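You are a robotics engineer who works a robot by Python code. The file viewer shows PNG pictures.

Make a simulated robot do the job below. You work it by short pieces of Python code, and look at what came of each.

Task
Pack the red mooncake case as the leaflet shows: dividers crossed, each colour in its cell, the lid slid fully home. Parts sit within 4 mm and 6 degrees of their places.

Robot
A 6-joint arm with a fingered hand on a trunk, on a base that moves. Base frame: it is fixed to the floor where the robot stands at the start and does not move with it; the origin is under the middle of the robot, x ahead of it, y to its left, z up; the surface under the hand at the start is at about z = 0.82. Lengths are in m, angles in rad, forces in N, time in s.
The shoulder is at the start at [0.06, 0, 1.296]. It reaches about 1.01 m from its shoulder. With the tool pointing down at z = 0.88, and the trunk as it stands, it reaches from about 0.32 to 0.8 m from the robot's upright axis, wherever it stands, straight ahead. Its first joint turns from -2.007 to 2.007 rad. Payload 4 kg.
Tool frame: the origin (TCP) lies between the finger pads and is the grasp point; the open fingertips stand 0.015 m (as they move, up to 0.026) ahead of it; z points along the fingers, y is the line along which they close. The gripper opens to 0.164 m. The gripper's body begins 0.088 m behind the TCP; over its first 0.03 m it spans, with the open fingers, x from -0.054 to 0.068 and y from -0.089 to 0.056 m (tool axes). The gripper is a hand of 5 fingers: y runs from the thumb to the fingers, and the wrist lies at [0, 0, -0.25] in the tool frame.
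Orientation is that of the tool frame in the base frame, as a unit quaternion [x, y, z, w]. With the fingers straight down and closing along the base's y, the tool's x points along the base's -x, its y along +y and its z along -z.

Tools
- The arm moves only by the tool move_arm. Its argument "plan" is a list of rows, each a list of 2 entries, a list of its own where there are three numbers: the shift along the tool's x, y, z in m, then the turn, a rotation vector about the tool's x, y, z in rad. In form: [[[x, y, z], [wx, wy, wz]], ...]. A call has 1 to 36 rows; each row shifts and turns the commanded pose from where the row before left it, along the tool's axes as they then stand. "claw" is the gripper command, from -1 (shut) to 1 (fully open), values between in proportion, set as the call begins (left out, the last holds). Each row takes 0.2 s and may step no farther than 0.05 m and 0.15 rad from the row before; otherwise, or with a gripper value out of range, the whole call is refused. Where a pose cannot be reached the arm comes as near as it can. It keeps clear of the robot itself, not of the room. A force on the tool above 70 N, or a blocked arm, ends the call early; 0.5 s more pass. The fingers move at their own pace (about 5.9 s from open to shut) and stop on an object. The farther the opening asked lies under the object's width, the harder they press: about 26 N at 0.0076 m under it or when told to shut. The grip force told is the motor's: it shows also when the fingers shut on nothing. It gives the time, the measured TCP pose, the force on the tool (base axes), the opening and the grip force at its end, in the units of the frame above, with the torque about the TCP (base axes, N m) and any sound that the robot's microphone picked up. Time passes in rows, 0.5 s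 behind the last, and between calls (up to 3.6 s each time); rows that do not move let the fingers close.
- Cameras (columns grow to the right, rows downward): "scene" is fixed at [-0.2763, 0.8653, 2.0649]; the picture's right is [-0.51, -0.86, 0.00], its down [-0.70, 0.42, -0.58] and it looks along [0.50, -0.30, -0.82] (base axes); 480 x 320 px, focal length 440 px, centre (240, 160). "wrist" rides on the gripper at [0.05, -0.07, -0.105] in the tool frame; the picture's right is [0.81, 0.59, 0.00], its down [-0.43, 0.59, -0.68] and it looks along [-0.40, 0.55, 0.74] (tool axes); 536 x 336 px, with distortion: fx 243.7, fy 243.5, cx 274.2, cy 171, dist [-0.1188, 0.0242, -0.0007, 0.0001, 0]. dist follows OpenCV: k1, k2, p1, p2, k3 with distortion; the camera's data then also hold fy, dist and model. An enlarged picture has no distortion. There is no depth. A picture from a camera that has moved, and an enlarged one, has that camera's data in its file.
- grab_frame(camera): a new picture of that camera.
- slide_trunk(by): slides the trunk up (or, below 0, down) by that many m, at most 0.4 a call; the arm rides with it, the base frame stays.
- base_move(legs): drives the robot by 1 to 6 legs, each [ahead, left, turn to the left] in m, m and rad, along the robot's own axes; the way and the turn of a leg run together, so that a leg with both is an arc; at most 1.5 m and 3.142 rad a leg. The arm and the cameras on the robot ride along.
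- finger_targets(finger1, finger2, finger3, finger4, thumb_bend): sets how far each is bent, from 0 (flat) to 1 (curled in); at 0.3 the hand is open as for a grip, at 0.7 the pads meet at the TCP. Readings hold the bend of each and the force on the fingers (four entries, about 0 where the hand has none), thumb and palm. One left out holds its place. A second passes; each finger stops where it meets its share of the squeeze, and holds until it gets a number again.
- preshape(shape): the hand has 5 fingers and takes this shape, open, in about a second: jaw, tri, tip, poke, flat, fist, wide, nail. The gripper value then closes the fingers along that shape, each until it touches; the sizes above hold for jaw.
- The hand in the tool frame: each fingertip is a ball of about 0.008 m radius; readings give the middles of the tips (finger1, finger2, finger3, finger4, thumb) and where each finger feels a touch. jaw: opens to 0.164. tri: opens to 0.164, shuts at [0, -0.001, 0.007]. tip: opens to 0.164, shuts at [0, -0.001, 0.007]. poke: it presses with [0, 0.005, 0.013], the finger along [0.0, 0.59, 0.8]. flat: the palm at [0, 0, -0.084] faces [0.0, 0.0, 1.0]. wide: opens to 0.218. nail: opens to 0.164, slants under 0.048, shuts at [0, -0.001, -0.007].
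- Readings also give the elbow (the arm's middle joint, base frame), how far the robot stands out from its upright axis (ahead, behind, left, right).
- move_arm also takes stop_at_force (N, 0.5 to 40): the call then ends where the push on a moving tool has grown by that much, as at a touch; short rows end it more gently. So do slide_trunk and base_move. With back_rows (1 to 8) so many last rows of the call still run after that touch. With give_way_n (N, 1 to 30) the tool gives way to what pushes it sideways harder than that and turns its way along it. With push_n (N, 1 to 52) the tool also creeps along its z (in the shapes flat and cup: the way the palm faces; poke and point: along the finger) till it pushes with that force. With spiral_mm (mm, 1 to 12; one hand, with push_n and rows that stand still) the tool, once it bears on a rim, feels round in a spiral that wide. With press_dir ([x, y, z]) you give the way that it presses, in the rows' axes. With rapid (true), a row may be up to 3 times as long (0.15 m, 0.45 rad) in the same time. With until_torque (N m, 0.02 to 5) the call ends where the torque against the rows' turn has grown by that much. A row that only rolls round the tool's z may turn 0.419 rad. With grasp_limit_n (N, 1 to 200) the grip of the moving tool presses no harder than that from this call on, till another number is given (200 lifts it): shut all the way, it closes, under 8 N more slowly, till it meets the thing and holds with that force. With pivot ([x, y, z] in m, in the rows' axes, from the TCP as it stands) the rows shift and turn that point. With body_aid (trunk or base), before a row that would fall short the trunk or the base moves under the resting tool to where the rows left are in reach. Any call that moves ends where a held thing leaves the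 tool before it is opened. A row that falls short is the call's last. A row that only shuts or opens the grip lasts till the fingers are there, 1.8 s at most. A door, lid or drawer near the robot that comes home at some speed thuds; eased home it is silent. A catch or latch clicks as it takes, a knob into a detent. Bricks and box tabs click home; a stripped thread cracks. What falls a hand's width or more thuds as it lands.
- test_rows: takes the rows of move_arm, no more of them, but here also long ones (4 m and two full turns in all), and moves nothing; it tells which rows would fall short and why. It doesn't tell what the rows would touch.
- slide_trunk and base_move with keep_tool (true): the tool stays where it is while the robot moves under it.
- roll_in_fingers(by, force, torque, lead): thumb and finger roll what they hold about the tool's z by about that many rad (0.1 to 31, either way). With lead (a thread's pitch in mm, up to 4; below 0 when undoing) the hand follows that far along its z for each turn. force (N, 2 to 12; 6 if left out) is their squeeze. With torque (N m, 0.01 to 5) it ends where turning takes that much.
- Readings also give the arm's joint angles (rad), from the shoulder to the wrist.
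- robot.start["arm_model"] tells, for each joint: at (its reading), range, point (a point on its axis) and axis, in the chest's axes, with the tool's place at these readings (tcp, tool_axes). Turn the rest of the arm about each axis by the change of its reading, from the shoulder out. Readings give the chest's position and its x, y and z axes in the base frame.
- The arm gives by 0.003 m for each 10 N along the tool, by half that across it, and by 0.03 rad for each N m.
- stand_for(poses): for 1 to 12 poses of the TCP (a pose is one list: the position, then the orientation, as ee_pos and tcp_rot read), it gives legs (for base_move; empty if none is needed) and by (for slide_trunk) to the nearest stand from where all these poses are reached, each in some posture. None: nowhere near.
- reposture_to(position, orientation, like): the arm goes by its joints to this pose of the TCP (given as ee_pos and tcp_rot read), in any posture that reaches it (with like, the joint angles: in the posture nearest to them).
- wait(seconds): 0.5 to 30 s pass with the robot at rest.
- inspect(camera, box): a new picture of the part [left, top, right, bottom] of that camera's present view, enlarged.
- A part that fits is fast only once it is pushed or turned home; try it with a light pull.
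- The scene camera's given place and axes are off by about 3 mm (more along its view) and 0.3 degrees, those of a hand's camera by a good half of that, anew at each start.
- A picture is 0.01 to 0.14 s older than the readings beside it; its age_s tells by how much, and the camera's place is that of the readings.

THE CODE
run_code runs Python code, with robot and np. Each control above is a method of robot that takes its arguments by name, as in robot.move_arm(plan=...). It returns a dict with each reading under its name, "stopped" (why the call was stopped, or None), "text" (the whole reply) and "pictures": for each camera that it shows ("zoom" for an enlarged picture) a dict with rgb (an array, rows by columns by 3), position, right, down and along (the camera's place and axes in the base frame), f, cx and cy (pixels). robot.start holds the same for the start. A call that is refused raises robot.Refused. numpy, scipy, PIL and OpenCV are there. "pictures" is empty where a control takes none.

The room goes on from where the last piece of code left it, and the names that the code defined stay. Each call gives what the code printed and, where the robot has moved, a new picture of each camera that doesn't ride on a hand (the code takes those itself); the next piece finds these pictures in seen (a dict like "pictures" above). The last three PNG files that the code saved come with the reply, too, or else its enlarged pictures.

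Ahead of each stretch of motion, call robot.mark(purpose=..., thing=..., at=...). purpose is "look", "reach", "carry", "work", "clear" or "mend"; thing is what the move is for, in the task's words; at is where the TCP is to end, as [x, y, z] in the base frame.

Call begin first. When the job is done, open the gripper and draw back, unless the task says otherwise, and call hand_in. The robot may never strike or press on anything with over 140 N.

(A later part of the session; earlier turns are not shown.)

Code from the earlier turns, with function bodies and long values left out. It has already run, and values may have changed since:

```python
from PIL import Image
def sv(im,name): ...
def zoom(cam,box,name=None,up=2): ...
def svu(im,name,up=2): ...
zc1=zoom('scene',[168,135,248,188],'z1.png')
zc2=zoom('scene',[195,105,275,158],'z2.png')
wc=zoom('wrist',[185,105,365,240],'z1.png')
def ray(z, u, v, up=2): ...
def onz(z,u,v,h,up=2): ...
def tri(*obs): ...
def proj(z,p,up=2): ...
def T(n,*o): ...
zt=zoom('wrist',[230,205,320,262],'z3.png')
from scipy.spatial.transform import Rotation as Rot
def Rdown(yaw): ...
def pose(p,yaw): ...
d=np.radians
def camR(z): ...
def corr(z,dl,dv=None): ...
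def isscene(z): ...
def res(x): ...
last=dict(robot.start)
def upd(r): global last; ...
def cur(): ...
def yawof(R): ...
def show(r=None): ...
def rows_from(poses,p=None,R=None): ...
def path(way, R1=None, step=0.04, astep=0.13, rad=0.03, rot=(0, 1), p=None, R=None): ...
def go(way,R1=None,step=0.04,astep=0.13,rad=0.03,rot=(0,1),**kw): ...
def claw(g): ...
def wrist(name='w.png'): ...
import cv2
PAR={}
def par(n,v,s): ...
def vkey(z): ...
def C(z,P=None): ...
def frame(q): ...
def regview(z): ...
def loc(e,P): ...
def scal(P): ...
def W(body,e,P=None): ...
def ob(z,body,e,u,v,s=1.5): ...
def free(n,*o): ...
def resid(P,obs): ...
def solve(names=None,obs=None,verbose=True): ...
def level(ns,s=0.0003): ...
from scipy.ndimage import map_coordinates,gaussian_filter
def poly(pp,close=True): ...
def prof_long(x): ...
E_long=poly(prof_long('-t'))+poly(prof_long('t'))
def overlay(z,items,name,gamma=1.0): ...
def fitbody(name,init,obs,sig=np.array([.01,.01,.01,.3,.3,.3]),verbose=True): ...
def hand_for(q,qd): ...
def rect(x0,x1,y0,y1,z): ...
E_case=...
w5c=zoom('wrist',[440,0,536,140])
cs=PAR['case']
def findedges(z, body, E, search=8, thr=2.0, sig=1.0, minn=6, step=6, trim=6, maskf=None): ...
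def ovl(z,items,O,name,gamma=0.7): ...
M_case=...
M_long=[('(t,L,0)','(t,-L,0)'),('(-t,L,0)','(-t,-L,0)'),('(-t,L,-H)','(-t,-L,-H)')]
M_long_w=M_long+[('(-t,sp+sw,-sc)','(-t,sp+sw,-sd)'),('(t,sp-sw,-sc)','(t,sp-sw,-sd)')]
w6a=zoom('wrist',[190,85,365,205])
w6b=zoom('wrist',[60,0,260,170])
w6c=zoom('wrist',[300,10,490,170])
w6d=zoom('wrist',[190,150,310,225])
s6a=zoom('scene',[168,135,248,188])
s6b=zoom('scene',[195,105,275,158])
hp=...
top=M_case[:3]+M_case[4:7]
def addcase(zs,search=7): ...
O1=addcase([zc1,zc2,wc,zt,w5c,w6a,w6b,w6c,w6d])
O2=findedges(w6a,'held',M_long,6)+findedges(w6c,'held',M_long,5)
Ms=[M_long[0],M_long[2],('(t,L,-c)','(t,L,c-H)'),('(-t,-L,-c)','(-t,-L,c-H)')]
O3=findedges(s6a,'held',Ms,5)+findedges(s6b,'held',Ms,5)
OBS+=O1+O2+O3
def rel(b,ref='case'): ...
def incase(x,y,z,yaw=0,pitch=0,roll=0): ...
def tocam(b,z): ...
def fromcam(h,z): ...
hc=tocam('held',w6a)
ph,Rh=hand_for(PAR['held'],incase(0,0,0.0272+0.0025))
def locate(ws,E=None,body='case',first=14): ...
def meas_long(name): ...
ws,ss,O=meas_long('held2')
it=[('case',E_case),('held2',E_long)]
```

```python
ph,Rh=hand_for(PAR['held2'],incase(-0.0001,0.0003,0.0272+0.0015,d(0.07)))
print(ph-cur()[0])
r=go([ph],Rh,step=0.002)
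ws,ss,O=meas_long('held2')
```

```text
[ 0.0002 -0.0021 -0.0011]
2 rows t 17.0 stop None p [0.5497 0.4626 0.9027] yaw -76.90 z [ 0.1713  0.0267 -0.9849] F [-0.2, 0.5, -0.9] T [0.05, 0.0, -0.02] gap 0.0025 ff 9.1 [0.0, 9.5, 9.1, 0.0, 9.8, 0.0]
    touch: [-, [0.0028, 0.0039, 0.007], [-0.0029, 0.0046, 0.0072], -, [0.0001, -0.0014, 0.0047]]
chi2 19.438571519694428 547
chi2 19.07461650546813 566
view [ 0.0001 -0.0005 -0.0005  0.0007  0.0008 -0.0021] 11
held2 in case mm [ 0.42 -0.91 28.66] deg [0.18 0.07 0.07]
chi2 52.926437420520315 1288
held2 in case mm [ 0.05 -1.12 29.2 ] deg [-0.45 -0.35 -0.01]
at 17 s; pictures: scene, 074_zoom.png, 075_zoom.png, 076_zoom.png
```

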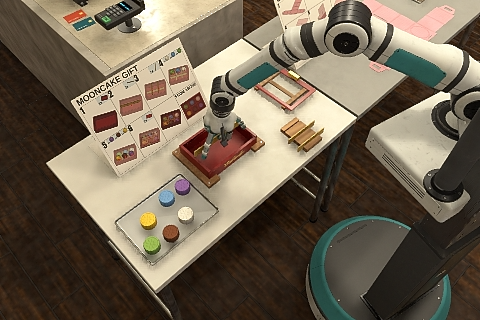

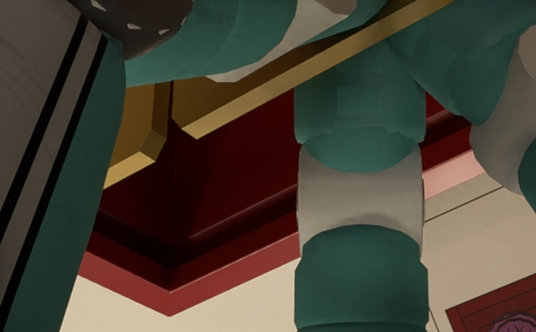

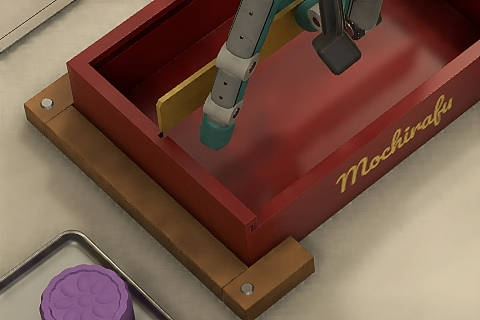

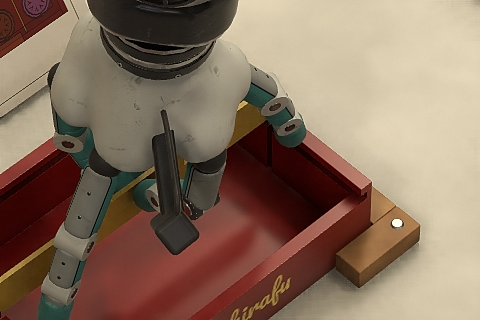

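```python
it=[('case',E_case[:16]),('held2',E_long)]
P=scal(dict(PAR))
for o,r_ in zip(O,resid(P,O)):
    if o[1]=='held2': print(isscene(o[0]),o[2],len(r_),(r_*o[4])[[0,len(r_)//2,-1]].round(1))
ovl(ss[0],it,O,'o1.png');ovl(ss[1],it,O,'o2.png');ovl(ws[0],it,O,'o3.png')
print(hc,tocam('held2',ws[0]))
```

```text
False ('(t,L,0)', '(t,-L,0)') 111 [-0.3  0.1 -1. ]
False ('(-t,L,0)', '(-t,-L,0)') 128 [0.6 0.2 0.7]
False ('(-t,L,-H)', '(-t,-L,-H)') 68 [ 0.8 -0.3 -1.3]
False ('(-t,sp+sw,-sc)', '(-t,sp+sw,-sd)') 11 [0.7 1.1 1.8]
False ('(t,sp-sw,-sc)', '(t,sp-sw,-sd)') 12 [-1.5 -1.  -0.9]
False ('(t,L,0)', '(t,-L,0)') 69 [-0.7 -0.7 -0.3]
False ('(-t,L,0)', '(-t,-L,0)') 84 [0.8 0.3 0.6]
False ('(-t,L,-H)', '(-t,-L,-H)') 77 [ 0.5  0.4 -0.5]
True ('(t,L,0)', '(t,-L,0)') 31 [-0.1 -0.2 -0.3]
True ('(-t,L,-H)', '(-t,-L,-H)') 32 [-0.5 -0.6 -0.2]
True ('(t,L,-c)', '(t,L,c-H)') 8 [-0.3  0.2  0.3]
True ('(t,L,0)', '(t,-L,0)') 39 [-0.2 -0.3  0.5]
True ('(-t,L,-H)', '(-t,-L,-H)') 52 [-0.5 -0.4  0.1]
(array([-0.0007, -0.0072,  0.1336]), array([[ 0.5808,  0.8091,  0.0899],
       [ 0.4684, -0.4225,  0.7759],
       [ 0.6658, -0.4085, -0.6244]])) (array([-0.001 , -0.0069,  0.1331]), array([[ 0.5726,  0.8152,  0.0866],
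       [ 0.4789, -0.4183,  0.7718],
       [ 0.6654, -0.4005, -0.63  ]]))
at 17 s; pictures: o1.png, o2.png, o3.png
```

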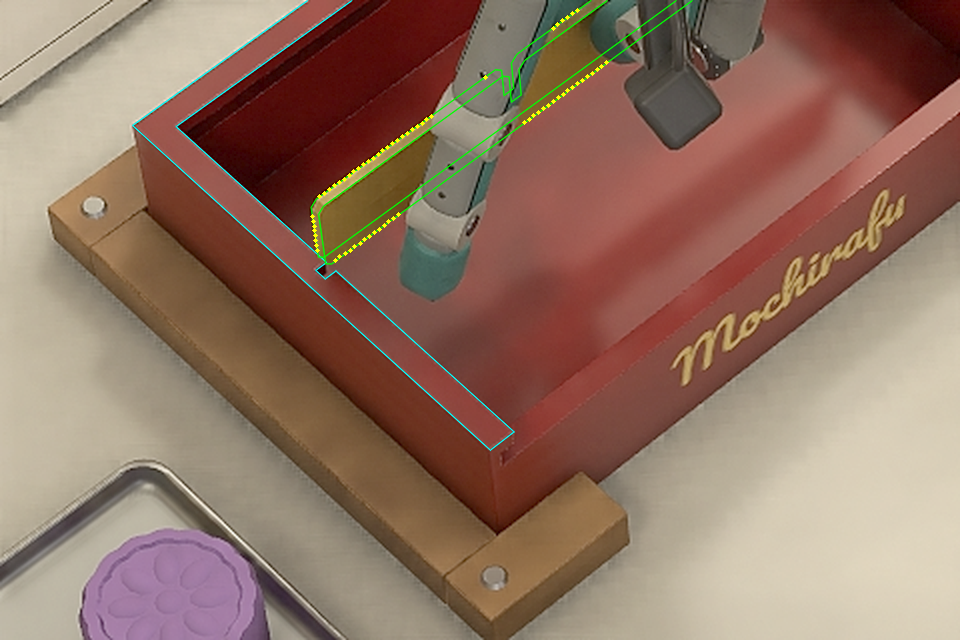

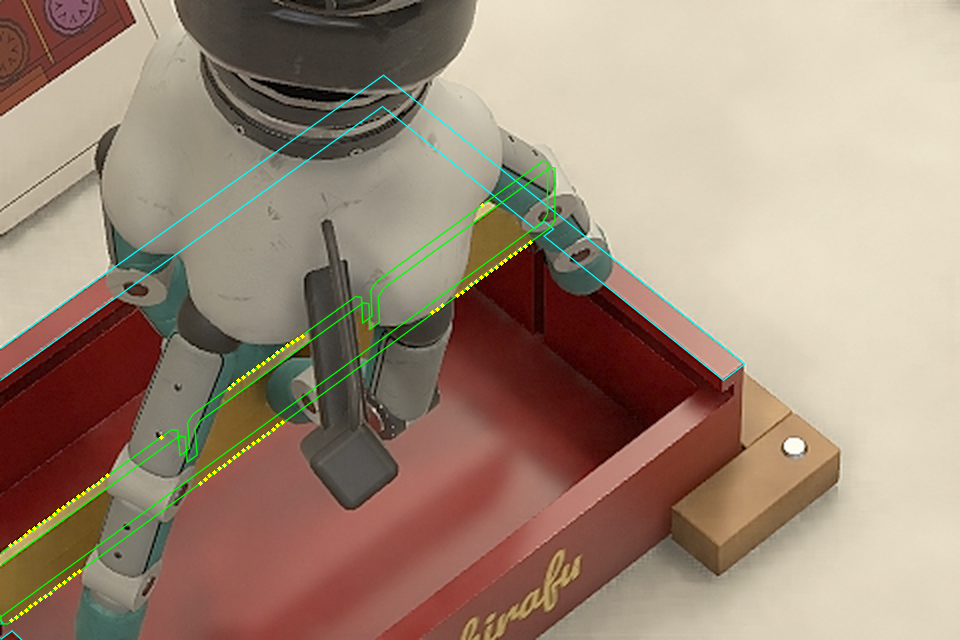

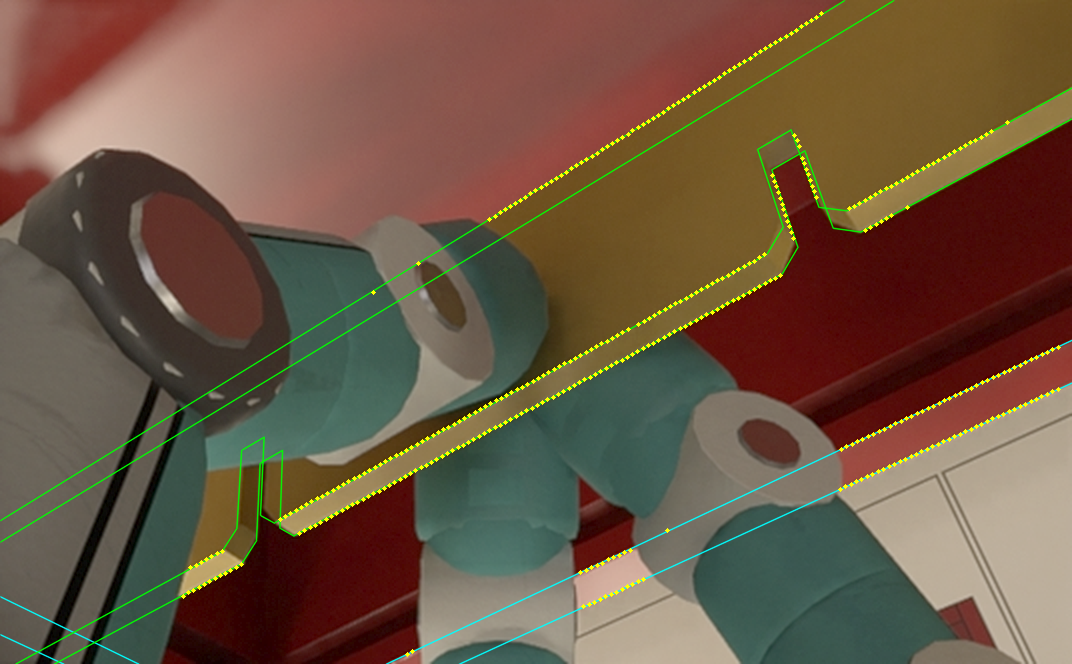

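```python
hc=tocam('held2',ws[0])
q=PAR['held2'].copy()
poses=[hand_for(q,incase(0,-0.0005,0.0272+h)) for h in (0.0016,0.001,0.0,-0.0015,-0.003)]
r=upd(robot.move_arm(plan=rows_from(poses),stop_at_force=3)); show()
ws,ss,O=meas_long('held2')
it=[('case',E_case[:16]),('held2',E_long)]
svu(ss[0]['rgb'],'o1.png');ovl(ss[1],it,O,'o2.png');ovl(ws[0],it,O,'o3.png')
```

```text
t 18.2 stop None p [0.5513 0.4628 0.8977] yaw -76.60 z [ 0.1611  0.0302 -0.9865] F [0.1, -0.1, 0.7] T [0.0, 0.01, -0.01] gap 0.0022 ff 10.4 [0.0, 10.1, 0.0, 0.0, 9.4, 0.0]
    touch: [-, [0.0014, 0.0039, 0.0077], -, -, [0.0, -0.0019, 0.0048]]
chi2 29.70943322113396 508
chi2 21.286904791480634 532
view [-0.0001  0.0004 -0.0008  0.0006 -0.0002  0.0011] 11
held2 in case mm [ 0.9  -0.61 24.24] deg [-0.02  0.16  0.29]
chi2 175.3612904770841 798
held2 in case mm [ 0.12 -0.97 24.72] deg [ 3.11 -1.98  5.73]
at 18 s; pictures: scene, o1.png, o2.png, o3.png
```

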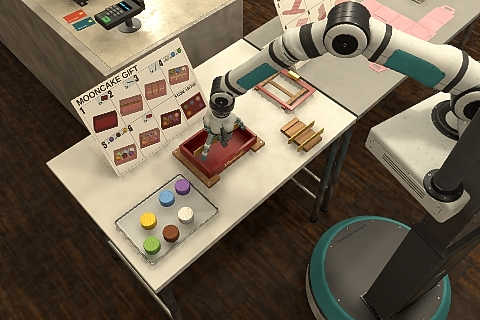

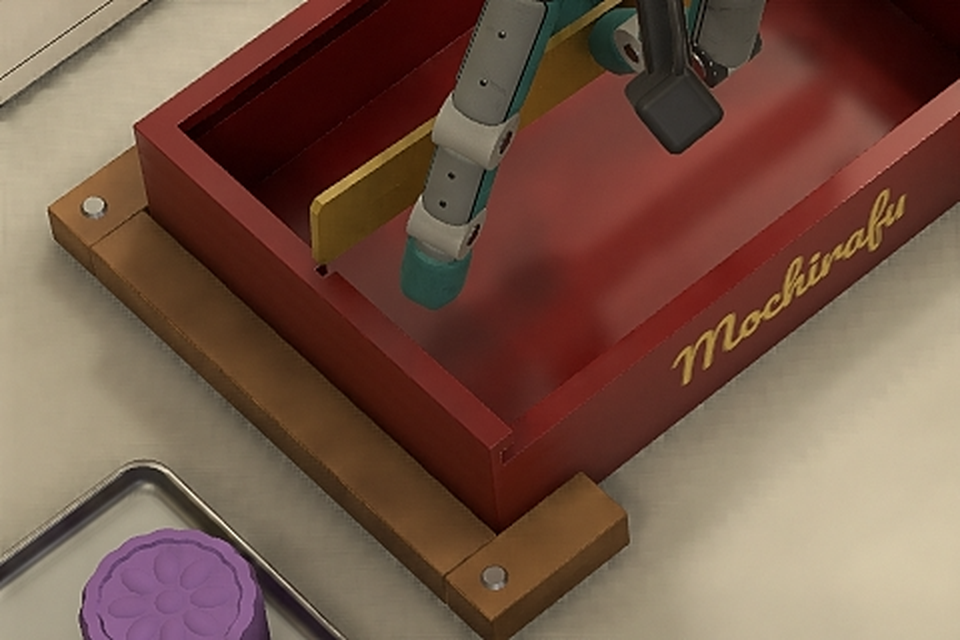

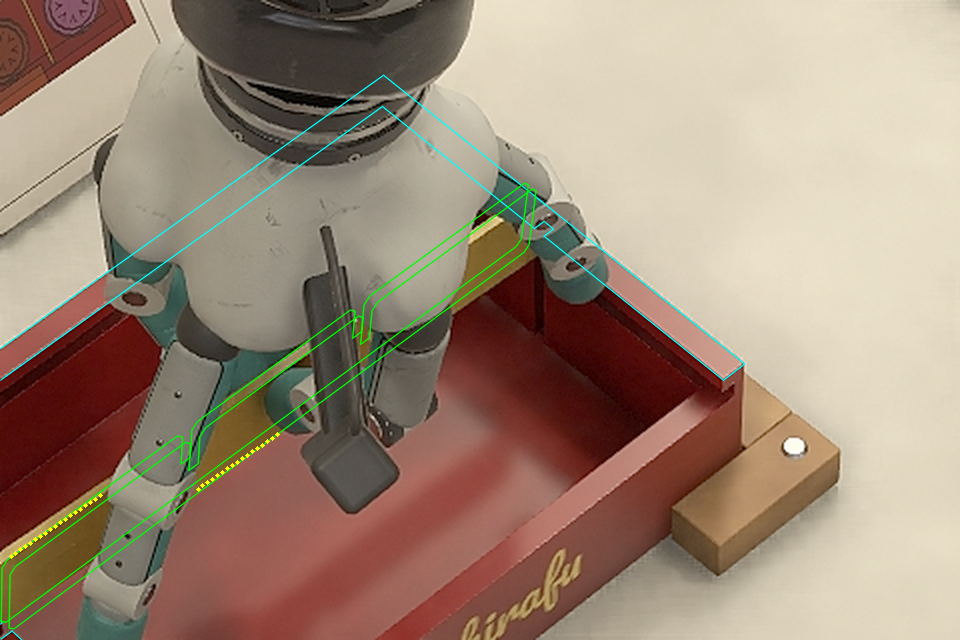

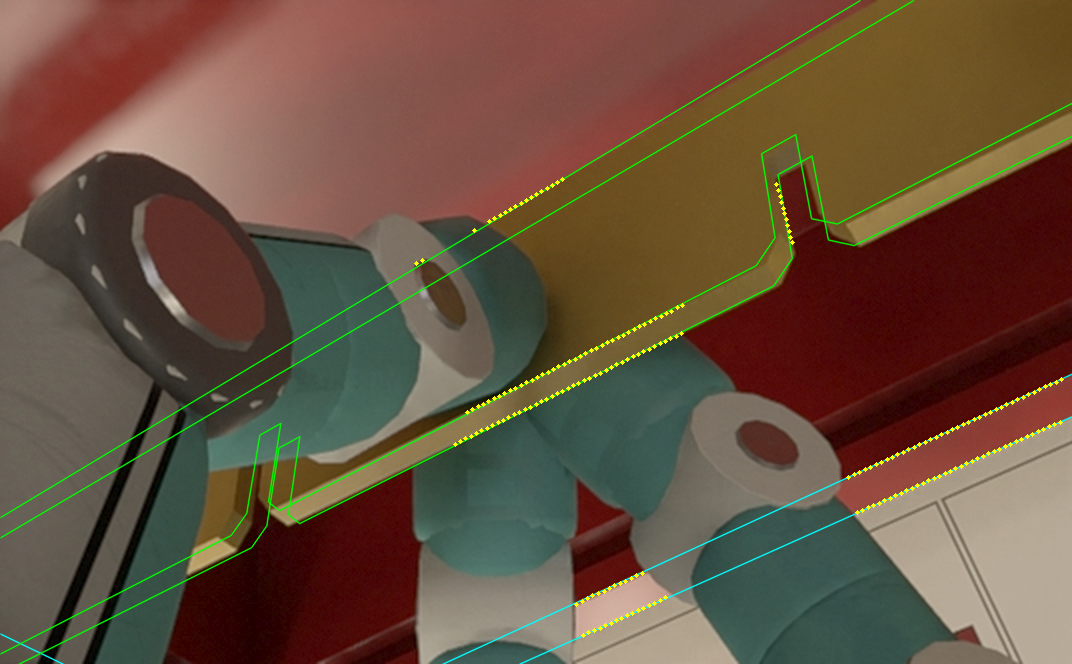

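```python
print(last['text'])
hp=[(ws[0],e,u,v) for e,u,v in [('(-t,sp+sw+sc,0)',845,225),('(t,sp+sw+sc,0)',860,246),('(t,sp-sw-sc,0)',780,285),('(t,-sp-sw-sc,0)',237,551),('(-t,-sp-sw-sc,0)',219,538),('(t,-sp+sw+sc,0)',288,525)]]
fitbody('held2',fromcam(hc,ws[0]),hp+[(ss[0],'(t,L-c,0)',316,194)]); rel('held2')
def refine_long(name,ws,ss,srs=(6,4)):
    O1=locate(ws,first=5)
    for sr in srs:
        O2=findedges(ws[0],name,M_long_w,sr)+findedges(ws[2],name,M_long,sr)
        O3=findedges(ss[0],name,Ms,sr)+findedges(ss[1],name,Ms,sr)
        solve([vkey(ws[0]),name],O1+O2+O3,False)
    rel(name); o,R=frame(PAR['case'])
    for e in ('(0,L,-H)','(0,-L,-H)'): print(e,(R.T@(W(name,e)-o)*1000).round(1))
    return O1+O2+O3
O=refine_long('held2',ws,ss)
ovl(ss[0],it,O,'o1.png');ovl(ss[1],it,O,'o2.png');ovl(ws[0],it,O,'o3.png')
```

```text
time: 18.2
ee_pos: [0.5513, 0.4628, 0.8977]
tcp_rot: [0.618, 0.782, 0.062, 0.054]
force: [0.1, -0.1, 0.7]
ft_torque: [0.0, 0.01, -0.01]
finger_gap: 0.0022
finger_force: 10.4
shape: tri
bend: [0.27, 0.7, 0.69, 0.27, 0.69]
finger forces: [0.0, 10.1, 0.0, 0.0, 9.4, 0.0]
fingertips: [[0.0885, -0.0294, 0.005], [0.0048, 0.007, 0.0079], [-0.007, 0.0076, 0.007], [-0.09, -0.0282, 0.0051], [-0.0007, -0.007, 0.0044]]
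touch: [-, [0.0014, 0.0039, 0.0077], -, -, [0.0, -0.0019, 0.0048]]
joint angles: [-0.789, 1.114, 0.0, 1.279, -0.161, 0.614, 0.681]
elbow: [0.2967, 0.2383, 1.4156]
joints allow a turn about the tool's z of: [2.269, -3.665]
trunk travel left (down, up): [-0.824, 0.166]
robot x, y, heading: [0.0022, -0.0042, -0.0]
stands out: [0.596, 0.308, 0.556, 0.308]
chest position: [0.002, 0.003, 1.2963]
chest axes: [[1.0, 0.0, -0.0015], [0.0, 1.0, -0.0028], [0.0015, 0.0028, 1.0]]
chi2 8.093195421278454 14
held2 [0.548  0.4625 0.8987] [12.8978 -1.1422  3.1268]
held2 in case mm [ 0.6  -1.06 24.23] deg [-0.15 -1.14  3.13]
  big False case ('(-a,b,0)', '(a,b,0)') [784.0856  65.8453] [-5.5 -0.5 -0.   0.8  1.8  2.3]
chi2 63.185683435564655 540
chi2 21.004692402907118 527
view [-0.0001  0.0004 -0.0008  0.0006 -0.0002  0.0011] 11
chi2 42.85884362601873 1319
chi2 43.90482861919474 1329
held2 in case mm [ 0.07 -0.92 24.75] deg [-0.79 -1.27  2.48]
(0,L,-H) [  2.  105.2   2.1]
(0,-L,-H) [  -0.7 -104.7   -7. ]
at 18 s; pictures: o1.png, o2.png, o3.png
```

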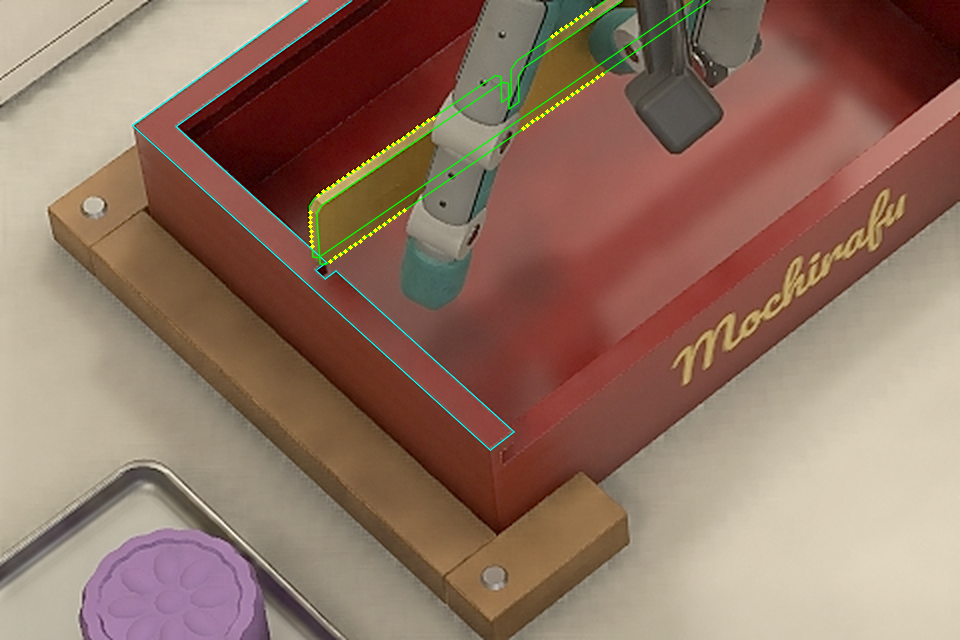

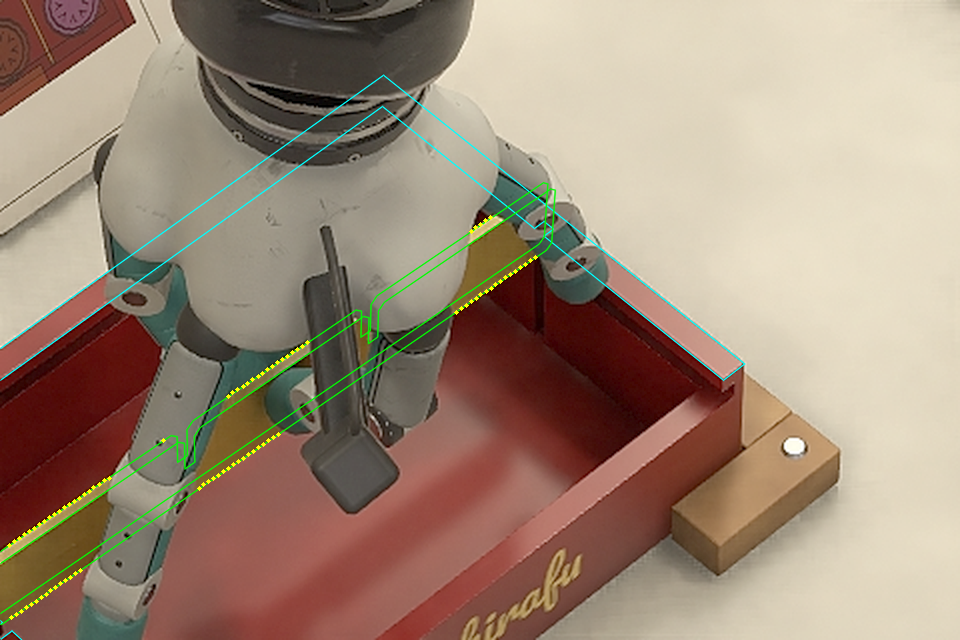

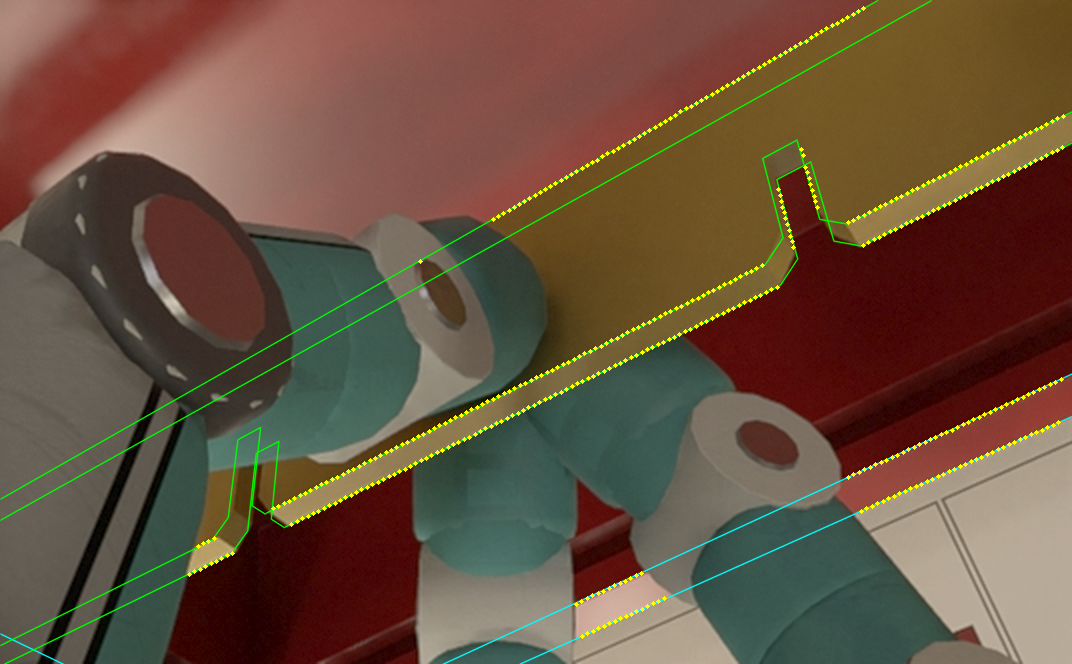

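```python
def meas2(name='held2'):
    global hc
    ws=[zoom('wrist',b) for b in ([190,85,365,205],[60,0,260,170],[300,10,490,170],[190,150,310,225])]
    ss=[zoom('scene',[168,135,248,188]),zoom('scene',[195,105,275,158])]
    locate(ws)
    par(name,fromcam(hc,ws[0]),np.array([.001,.001,.001,.03,.03,.03]))
    O=refine_long(name,ws,ss,(9,6,4)); hc=tocam(name,ws[0])
    it=[('case',E_case[:16]),(name,E_long)]
    svu(ss[0]['rgb'],'o1.png');ovl(ss[1],it,O,'o2.png');ovl(ws[0],it,O,'o3.png')
    return ws,ss,O
hc=tocam('held2',ws[0]); q=PAR['held2'].copy()
ph,Rh=hand_for(q,incase(-0.0003,-0.0008,0.0243,d(0.1),d(-0.4),d(2.1))); print(ph-cur()[0])
r=go([ph],Rh,step=0.002,astep=0.012)
ws,ss,O=meas2()
```

```text
[-0.0004  0.0001 -0.0005]
2 rows t 18.9 stop None p [0.5494 0.4649 0.8972] yaw -75.49 z [ 0.1499  0.0175 -0.9885] F [0.0, 0.7, 0.8] T [0.02, 0.0, -0.02] gap 0.0022 ff 9.6 [0.0, 10.3, 0.0, 0.1, 9.1, 0.0]
    touch: [-, [0.0019, 0.0044, 0.0074], -, -, [0.0003, -0.0027, 0.0048]]
chi2 19.203977238799716 500
chi2 19.78759892033178 526
view [-0.0009  0.     -0.0002  0.0004  0.0012  0.    ] 11
chi2 19.928626563585 526
chi2 19.78228804235564 526
view [-0.0009  0.     -0.0002  0.0004  0.0012  0.    ] 11
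chi2 47.33083678257407 1154
chi2 48.577773754852686 1332
chi2 47.96246762309393 1341
held2 in case mm [-0.99 -0.42 23.82] deg [-0.7  -1.9   2.74]
(0,L,-H) [  1.  105.8   1.7]
(0,-L,-H) [  -1.2 -104.    -8.4]
at 19 s; pictures: scene, o1.png, o2.png, o3.png
```

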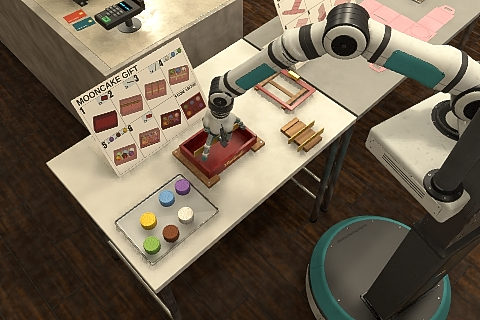

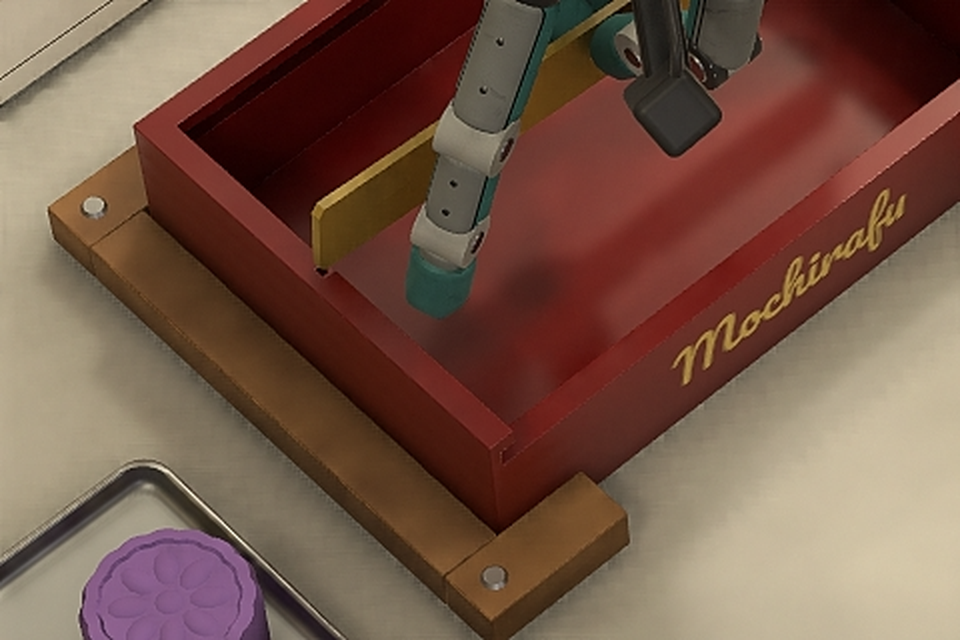

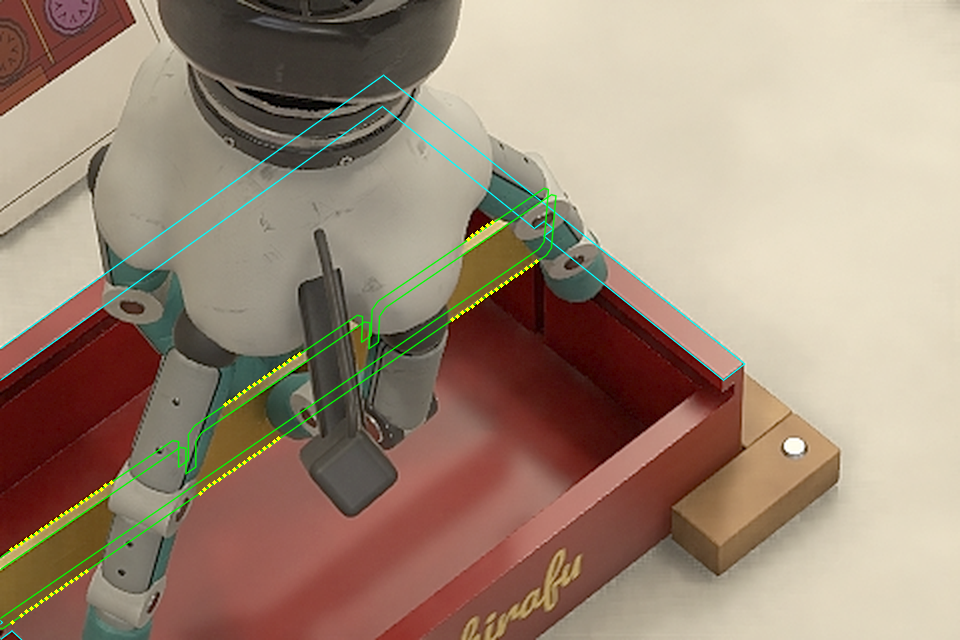

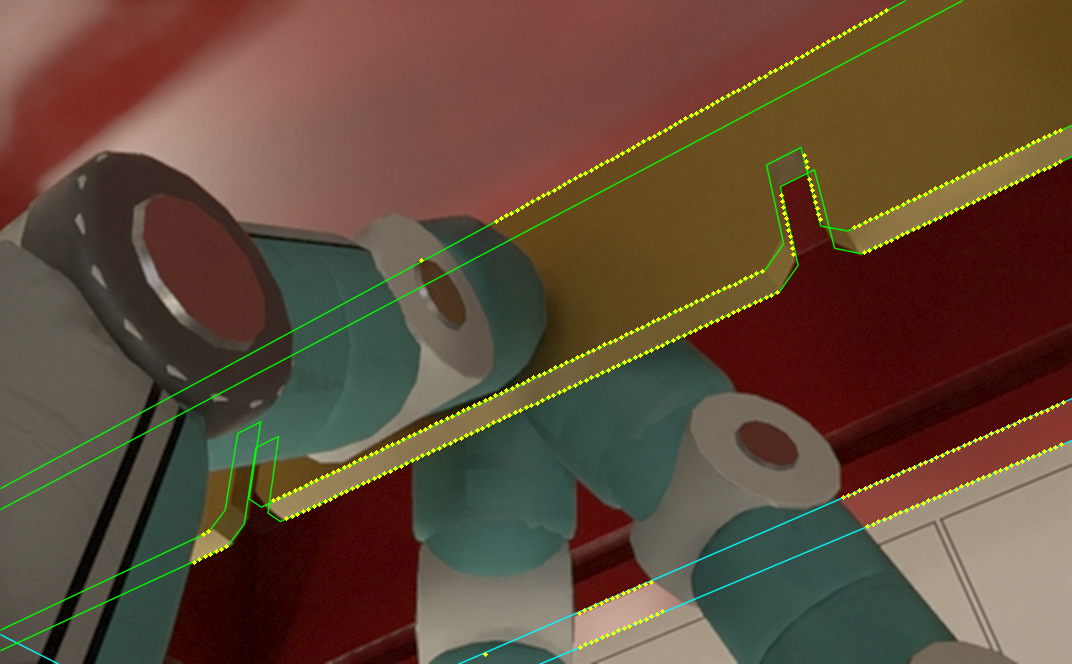

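```python
def crop(z,box,name,k=8,gamma=0.7):
    a=(255*(z['rgb']/255.)**gamma).astype(np.uint8)
    im=Image.fromarray(a).crop([b//2 for b in box]); im.resize((im.width*k,im.height*k),Image.BICUBIC).save(name)
crop(ss[0],[270,220,390,300],'o1.png',16); crop(zc1,[270,220,390,300],'o2.png',16)
c_=C(ss[0])
for e in ('(gw,b-wb+gd,0)','(-gw,b-wb+gd,0)','(-gw,b-wb,0)','(gw,b-wb,0)'): print(e,(proj(c_,W('case',e))+.5-[270,220])*8)
for e in ('(-t,L-c,-H)','(-t,L,c-H)','(t,L,c-H)','(t,L-c,-H)'): print(e,(proj(c_,W('held2',e))+.5-[270,220])*8)
```

```text
(gw,b-wb+gd,0) [366.9454 403.2661]
(-gw,b-wb+gd,0) [442.183  471.3555]
(-gw,b-wb,0) [527.7745 407.8366]
(gw,b-wb,0) [452.5179 339.8915]
(-t,L-c,-H) [453.2223 389.929 ]
(-t,L,c-H) [408.8564 386.8477]
(t,L,c-H) [350.487  331.1777]
(t,L-c,-H) [394.9101 334.347 ]
at 19 s; pictures: o1.png, o2.png
```

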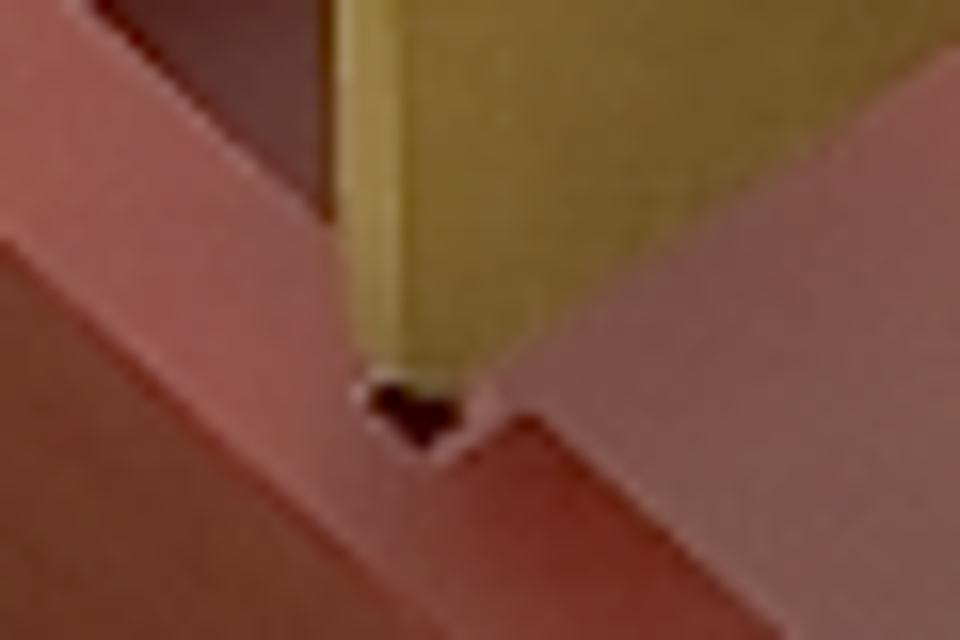

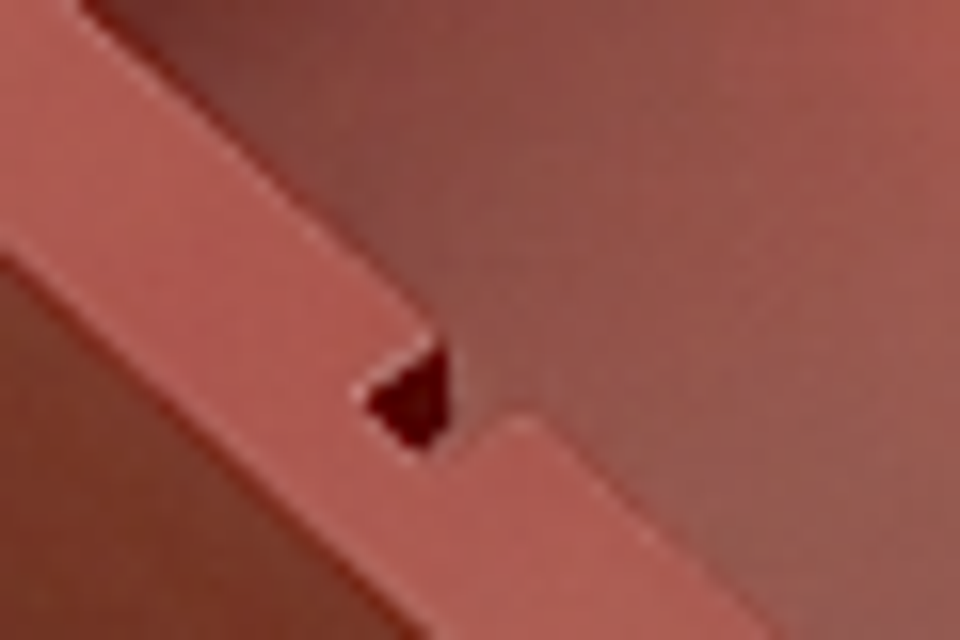

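```python
def nudge(dx=0,dy=0,dz=0,yaw=0,pitch=0,roll=0,n=3,**kw):
    # mm and degrees, in the case's axes, about the TCP
    p,R=cur(); Rc=frame(PAR['case'])[1]; w=Rc@d([roll,pitch,yaw]); v=Rc@np.array([dx,dy,dz])/1000
    poses=[(p+v*f,Rot.from_rotvec(w*f).as_matrix()@R) for f in np.arange(1,n+1)/n]
    r=upd(robot.move_arm(plan=rows_from(poses),**kw)); show(); return r
r=nudge(dx=-0.8,dy=-0.3,dz=-0.6,yaw=0.5,roll=-1.2,n=3,stop_at_force=4)
ws,ss,O=meas2(); crop(ss[0],[270,220,390,300],'o3.png',16)
```

```text
t 19.8 stop None p [0.5493 0.4628 0.8976] yaw -74.99 z [ 0.1524 -0.0015 -0.9883] F [-0.7, 0.7, 0.4] T [0.05, -0.01, 0.0] gap 0.0019 ff 9.9 [0.0, 10.0, 0.0, 0.0, 8.9, 0.0]
    touch: [-, [0.0019, 0.0038, 0.0076], -, -, [-0.0003, -0.0021, 0.0051]]
chi2 28.238844576605196 488
  big False case ('(a,b,0)', '(a,-b,0)') [542.1712 607.0927] [-4.6  0.4  0.4  0.4  0.4  0.4  0.4  0.4]
chi2 62.45355212350924 543
view [-0.0003 -0.0016  0.0001  0.0005  0.0004  0.0001] 12
chi2 55.89562167648643 544
chi2 56.031907251867935 551
view [-0.0002 -0.0018  0.0002  0.0009  0.0004  0.0001] 12
chi2 81.41613934007505 1275
chi2 82.61221292556014 1336
chi2 83.77924236075538 1351
held2 in case mm [-2.45 -0.92 23.42] deg [-0.07 -3.82  1.03]
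(0,L,-H) [ -0.6 104.6  -1.8]
(0,-L,-H) [  -0.6 -105.4   -5.6]
at 20 s; pictures: scene, o1.png, o2.png, o3.png
```

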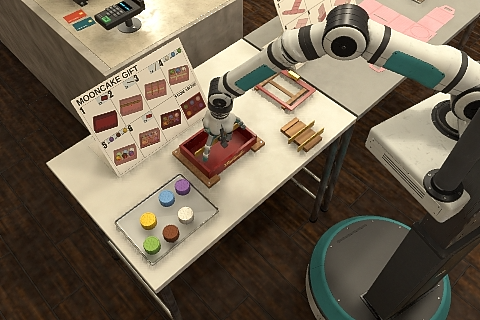

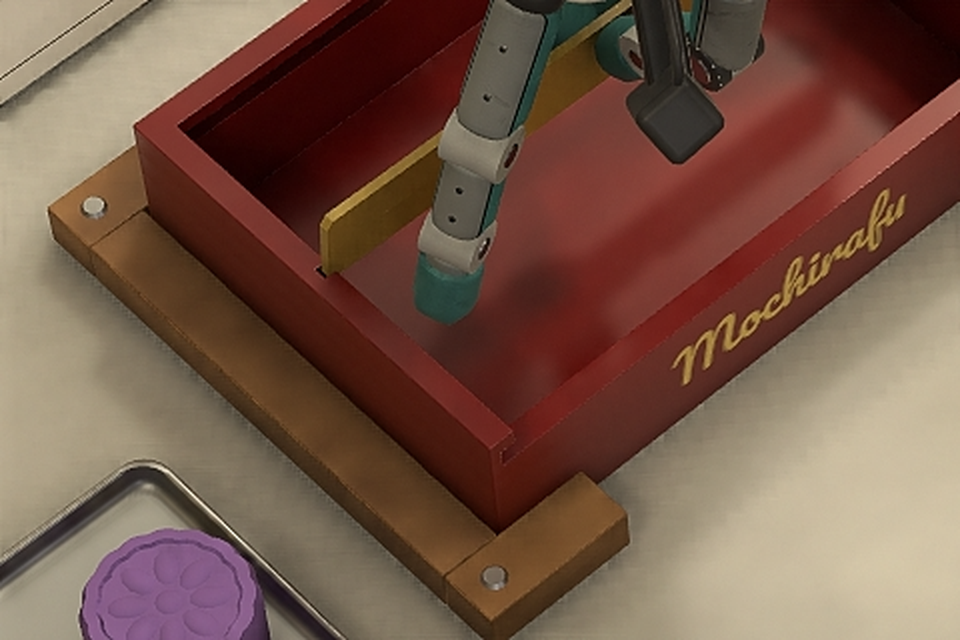

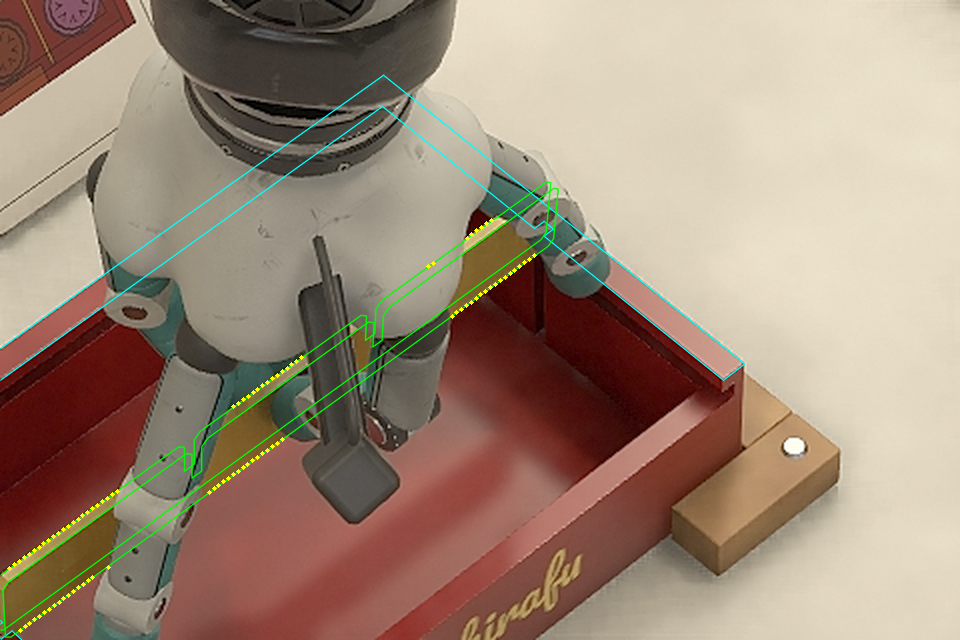

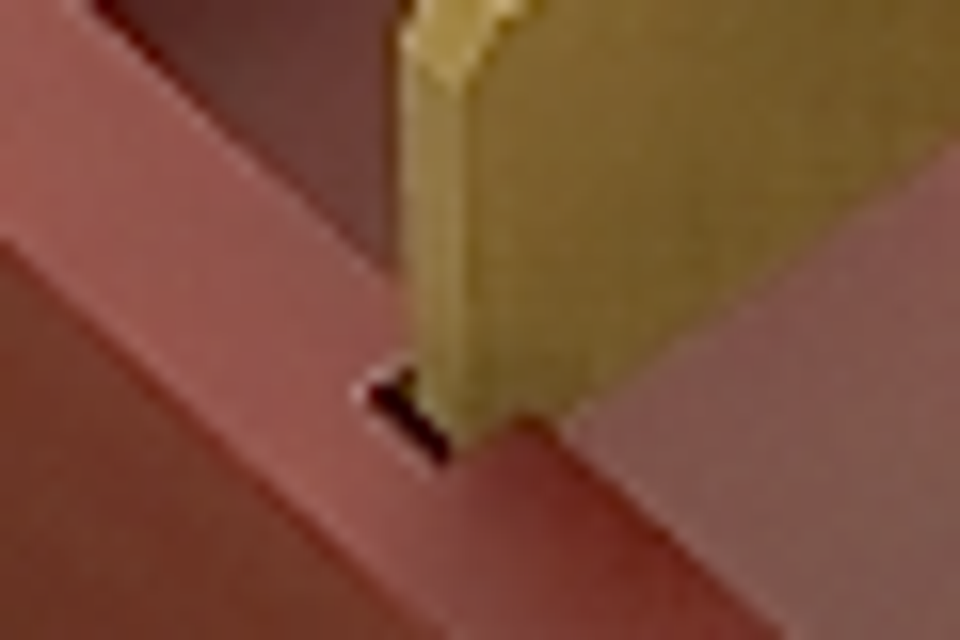

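```python
def steps(L,**kw):
    # cumulative (dx,dy,dz,yaw,pitch,roll), mm and degrees in the case's axes, about the TCP
    p,R=cur(); Rc=frame(PAR['case'])[1]; poses=[]
    for s_ in L:
        s_=list(s_)+[0]*(6-len(s_))
        poses.append((p+Rc@np.array(s_[:3])/1000,Rot.from_rotvec(Rc@d([s_[5],s_[4],s_[3]])).as_matrix()@R))
    r=upd(robot.move_arm(plan=rows_from(poses),**kw)); show(); return r
r=steps([(1,0.2,-0.5,0,0,-0.4),(2.0,0.3,-1.5,0,0,-0.7),(2.0,0.3,-4,0,0,-0.7),(2.0,0.3,-7,0,0,-0.7),(2.0,0.3,-10,0,0,-0.7),(2.0,0.3,-13,0,0,-0.7)],stop_at_force=4)
ws,ss,O=meas2()
```

```text
t 21.5 stop stopped in row 6: the force on the tool changed by as much as was asked; the commanded pose now lies on the row's line, as far along as the tool got p [0.5502 0.4639 0.8916] yaw -74.78 z [ 0.1554 -0.0137 -0.9878] F [-0.7, 0.6, -0.1] T [-0.01, 0.0, -0.02] gap 0.0028 ff 9.6 [0.1, 10.5, 0.0, 0.0, 9.0, 0.1]
    touch: [-, [0.0031, 0.0034, 0.0068], -, -, [-0.0003, -0.003, 0.0058]]
  big False case ('(a-wa,b-wb,0)', '(-a,b-wb,0)') [770.9664 407.4299] [-2.4  6.9  7.5  8.3  8.9  9.4]
chi2 815.1852515738598 429
chi2 149.18197847240734 452
view [-0.0013  0.0003  0.0001  0.0028 -0.0009  0.0003] 11
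chi2 152.6303087523174 460
chi2 145.0981122319318 459
view [-0.0013  0.0003  0.0001  0.0024 -0.0009  0.0003] 11
chi2 210.00610131831237 1204
chi2 210.42932009468342 1243
chi2 209.62465759402292 1249
held2 in case mm [-0.23 -1.55 14.51] deg [-0.06 -4.28 -0.06]
(0,L,-H) [  1.9 103.4 -12.7]
(0,-L,-H) [   1.7 -106.6  -12.5]
at 22 s; pictures: scene, o1.png, o2.png, o3.png
```

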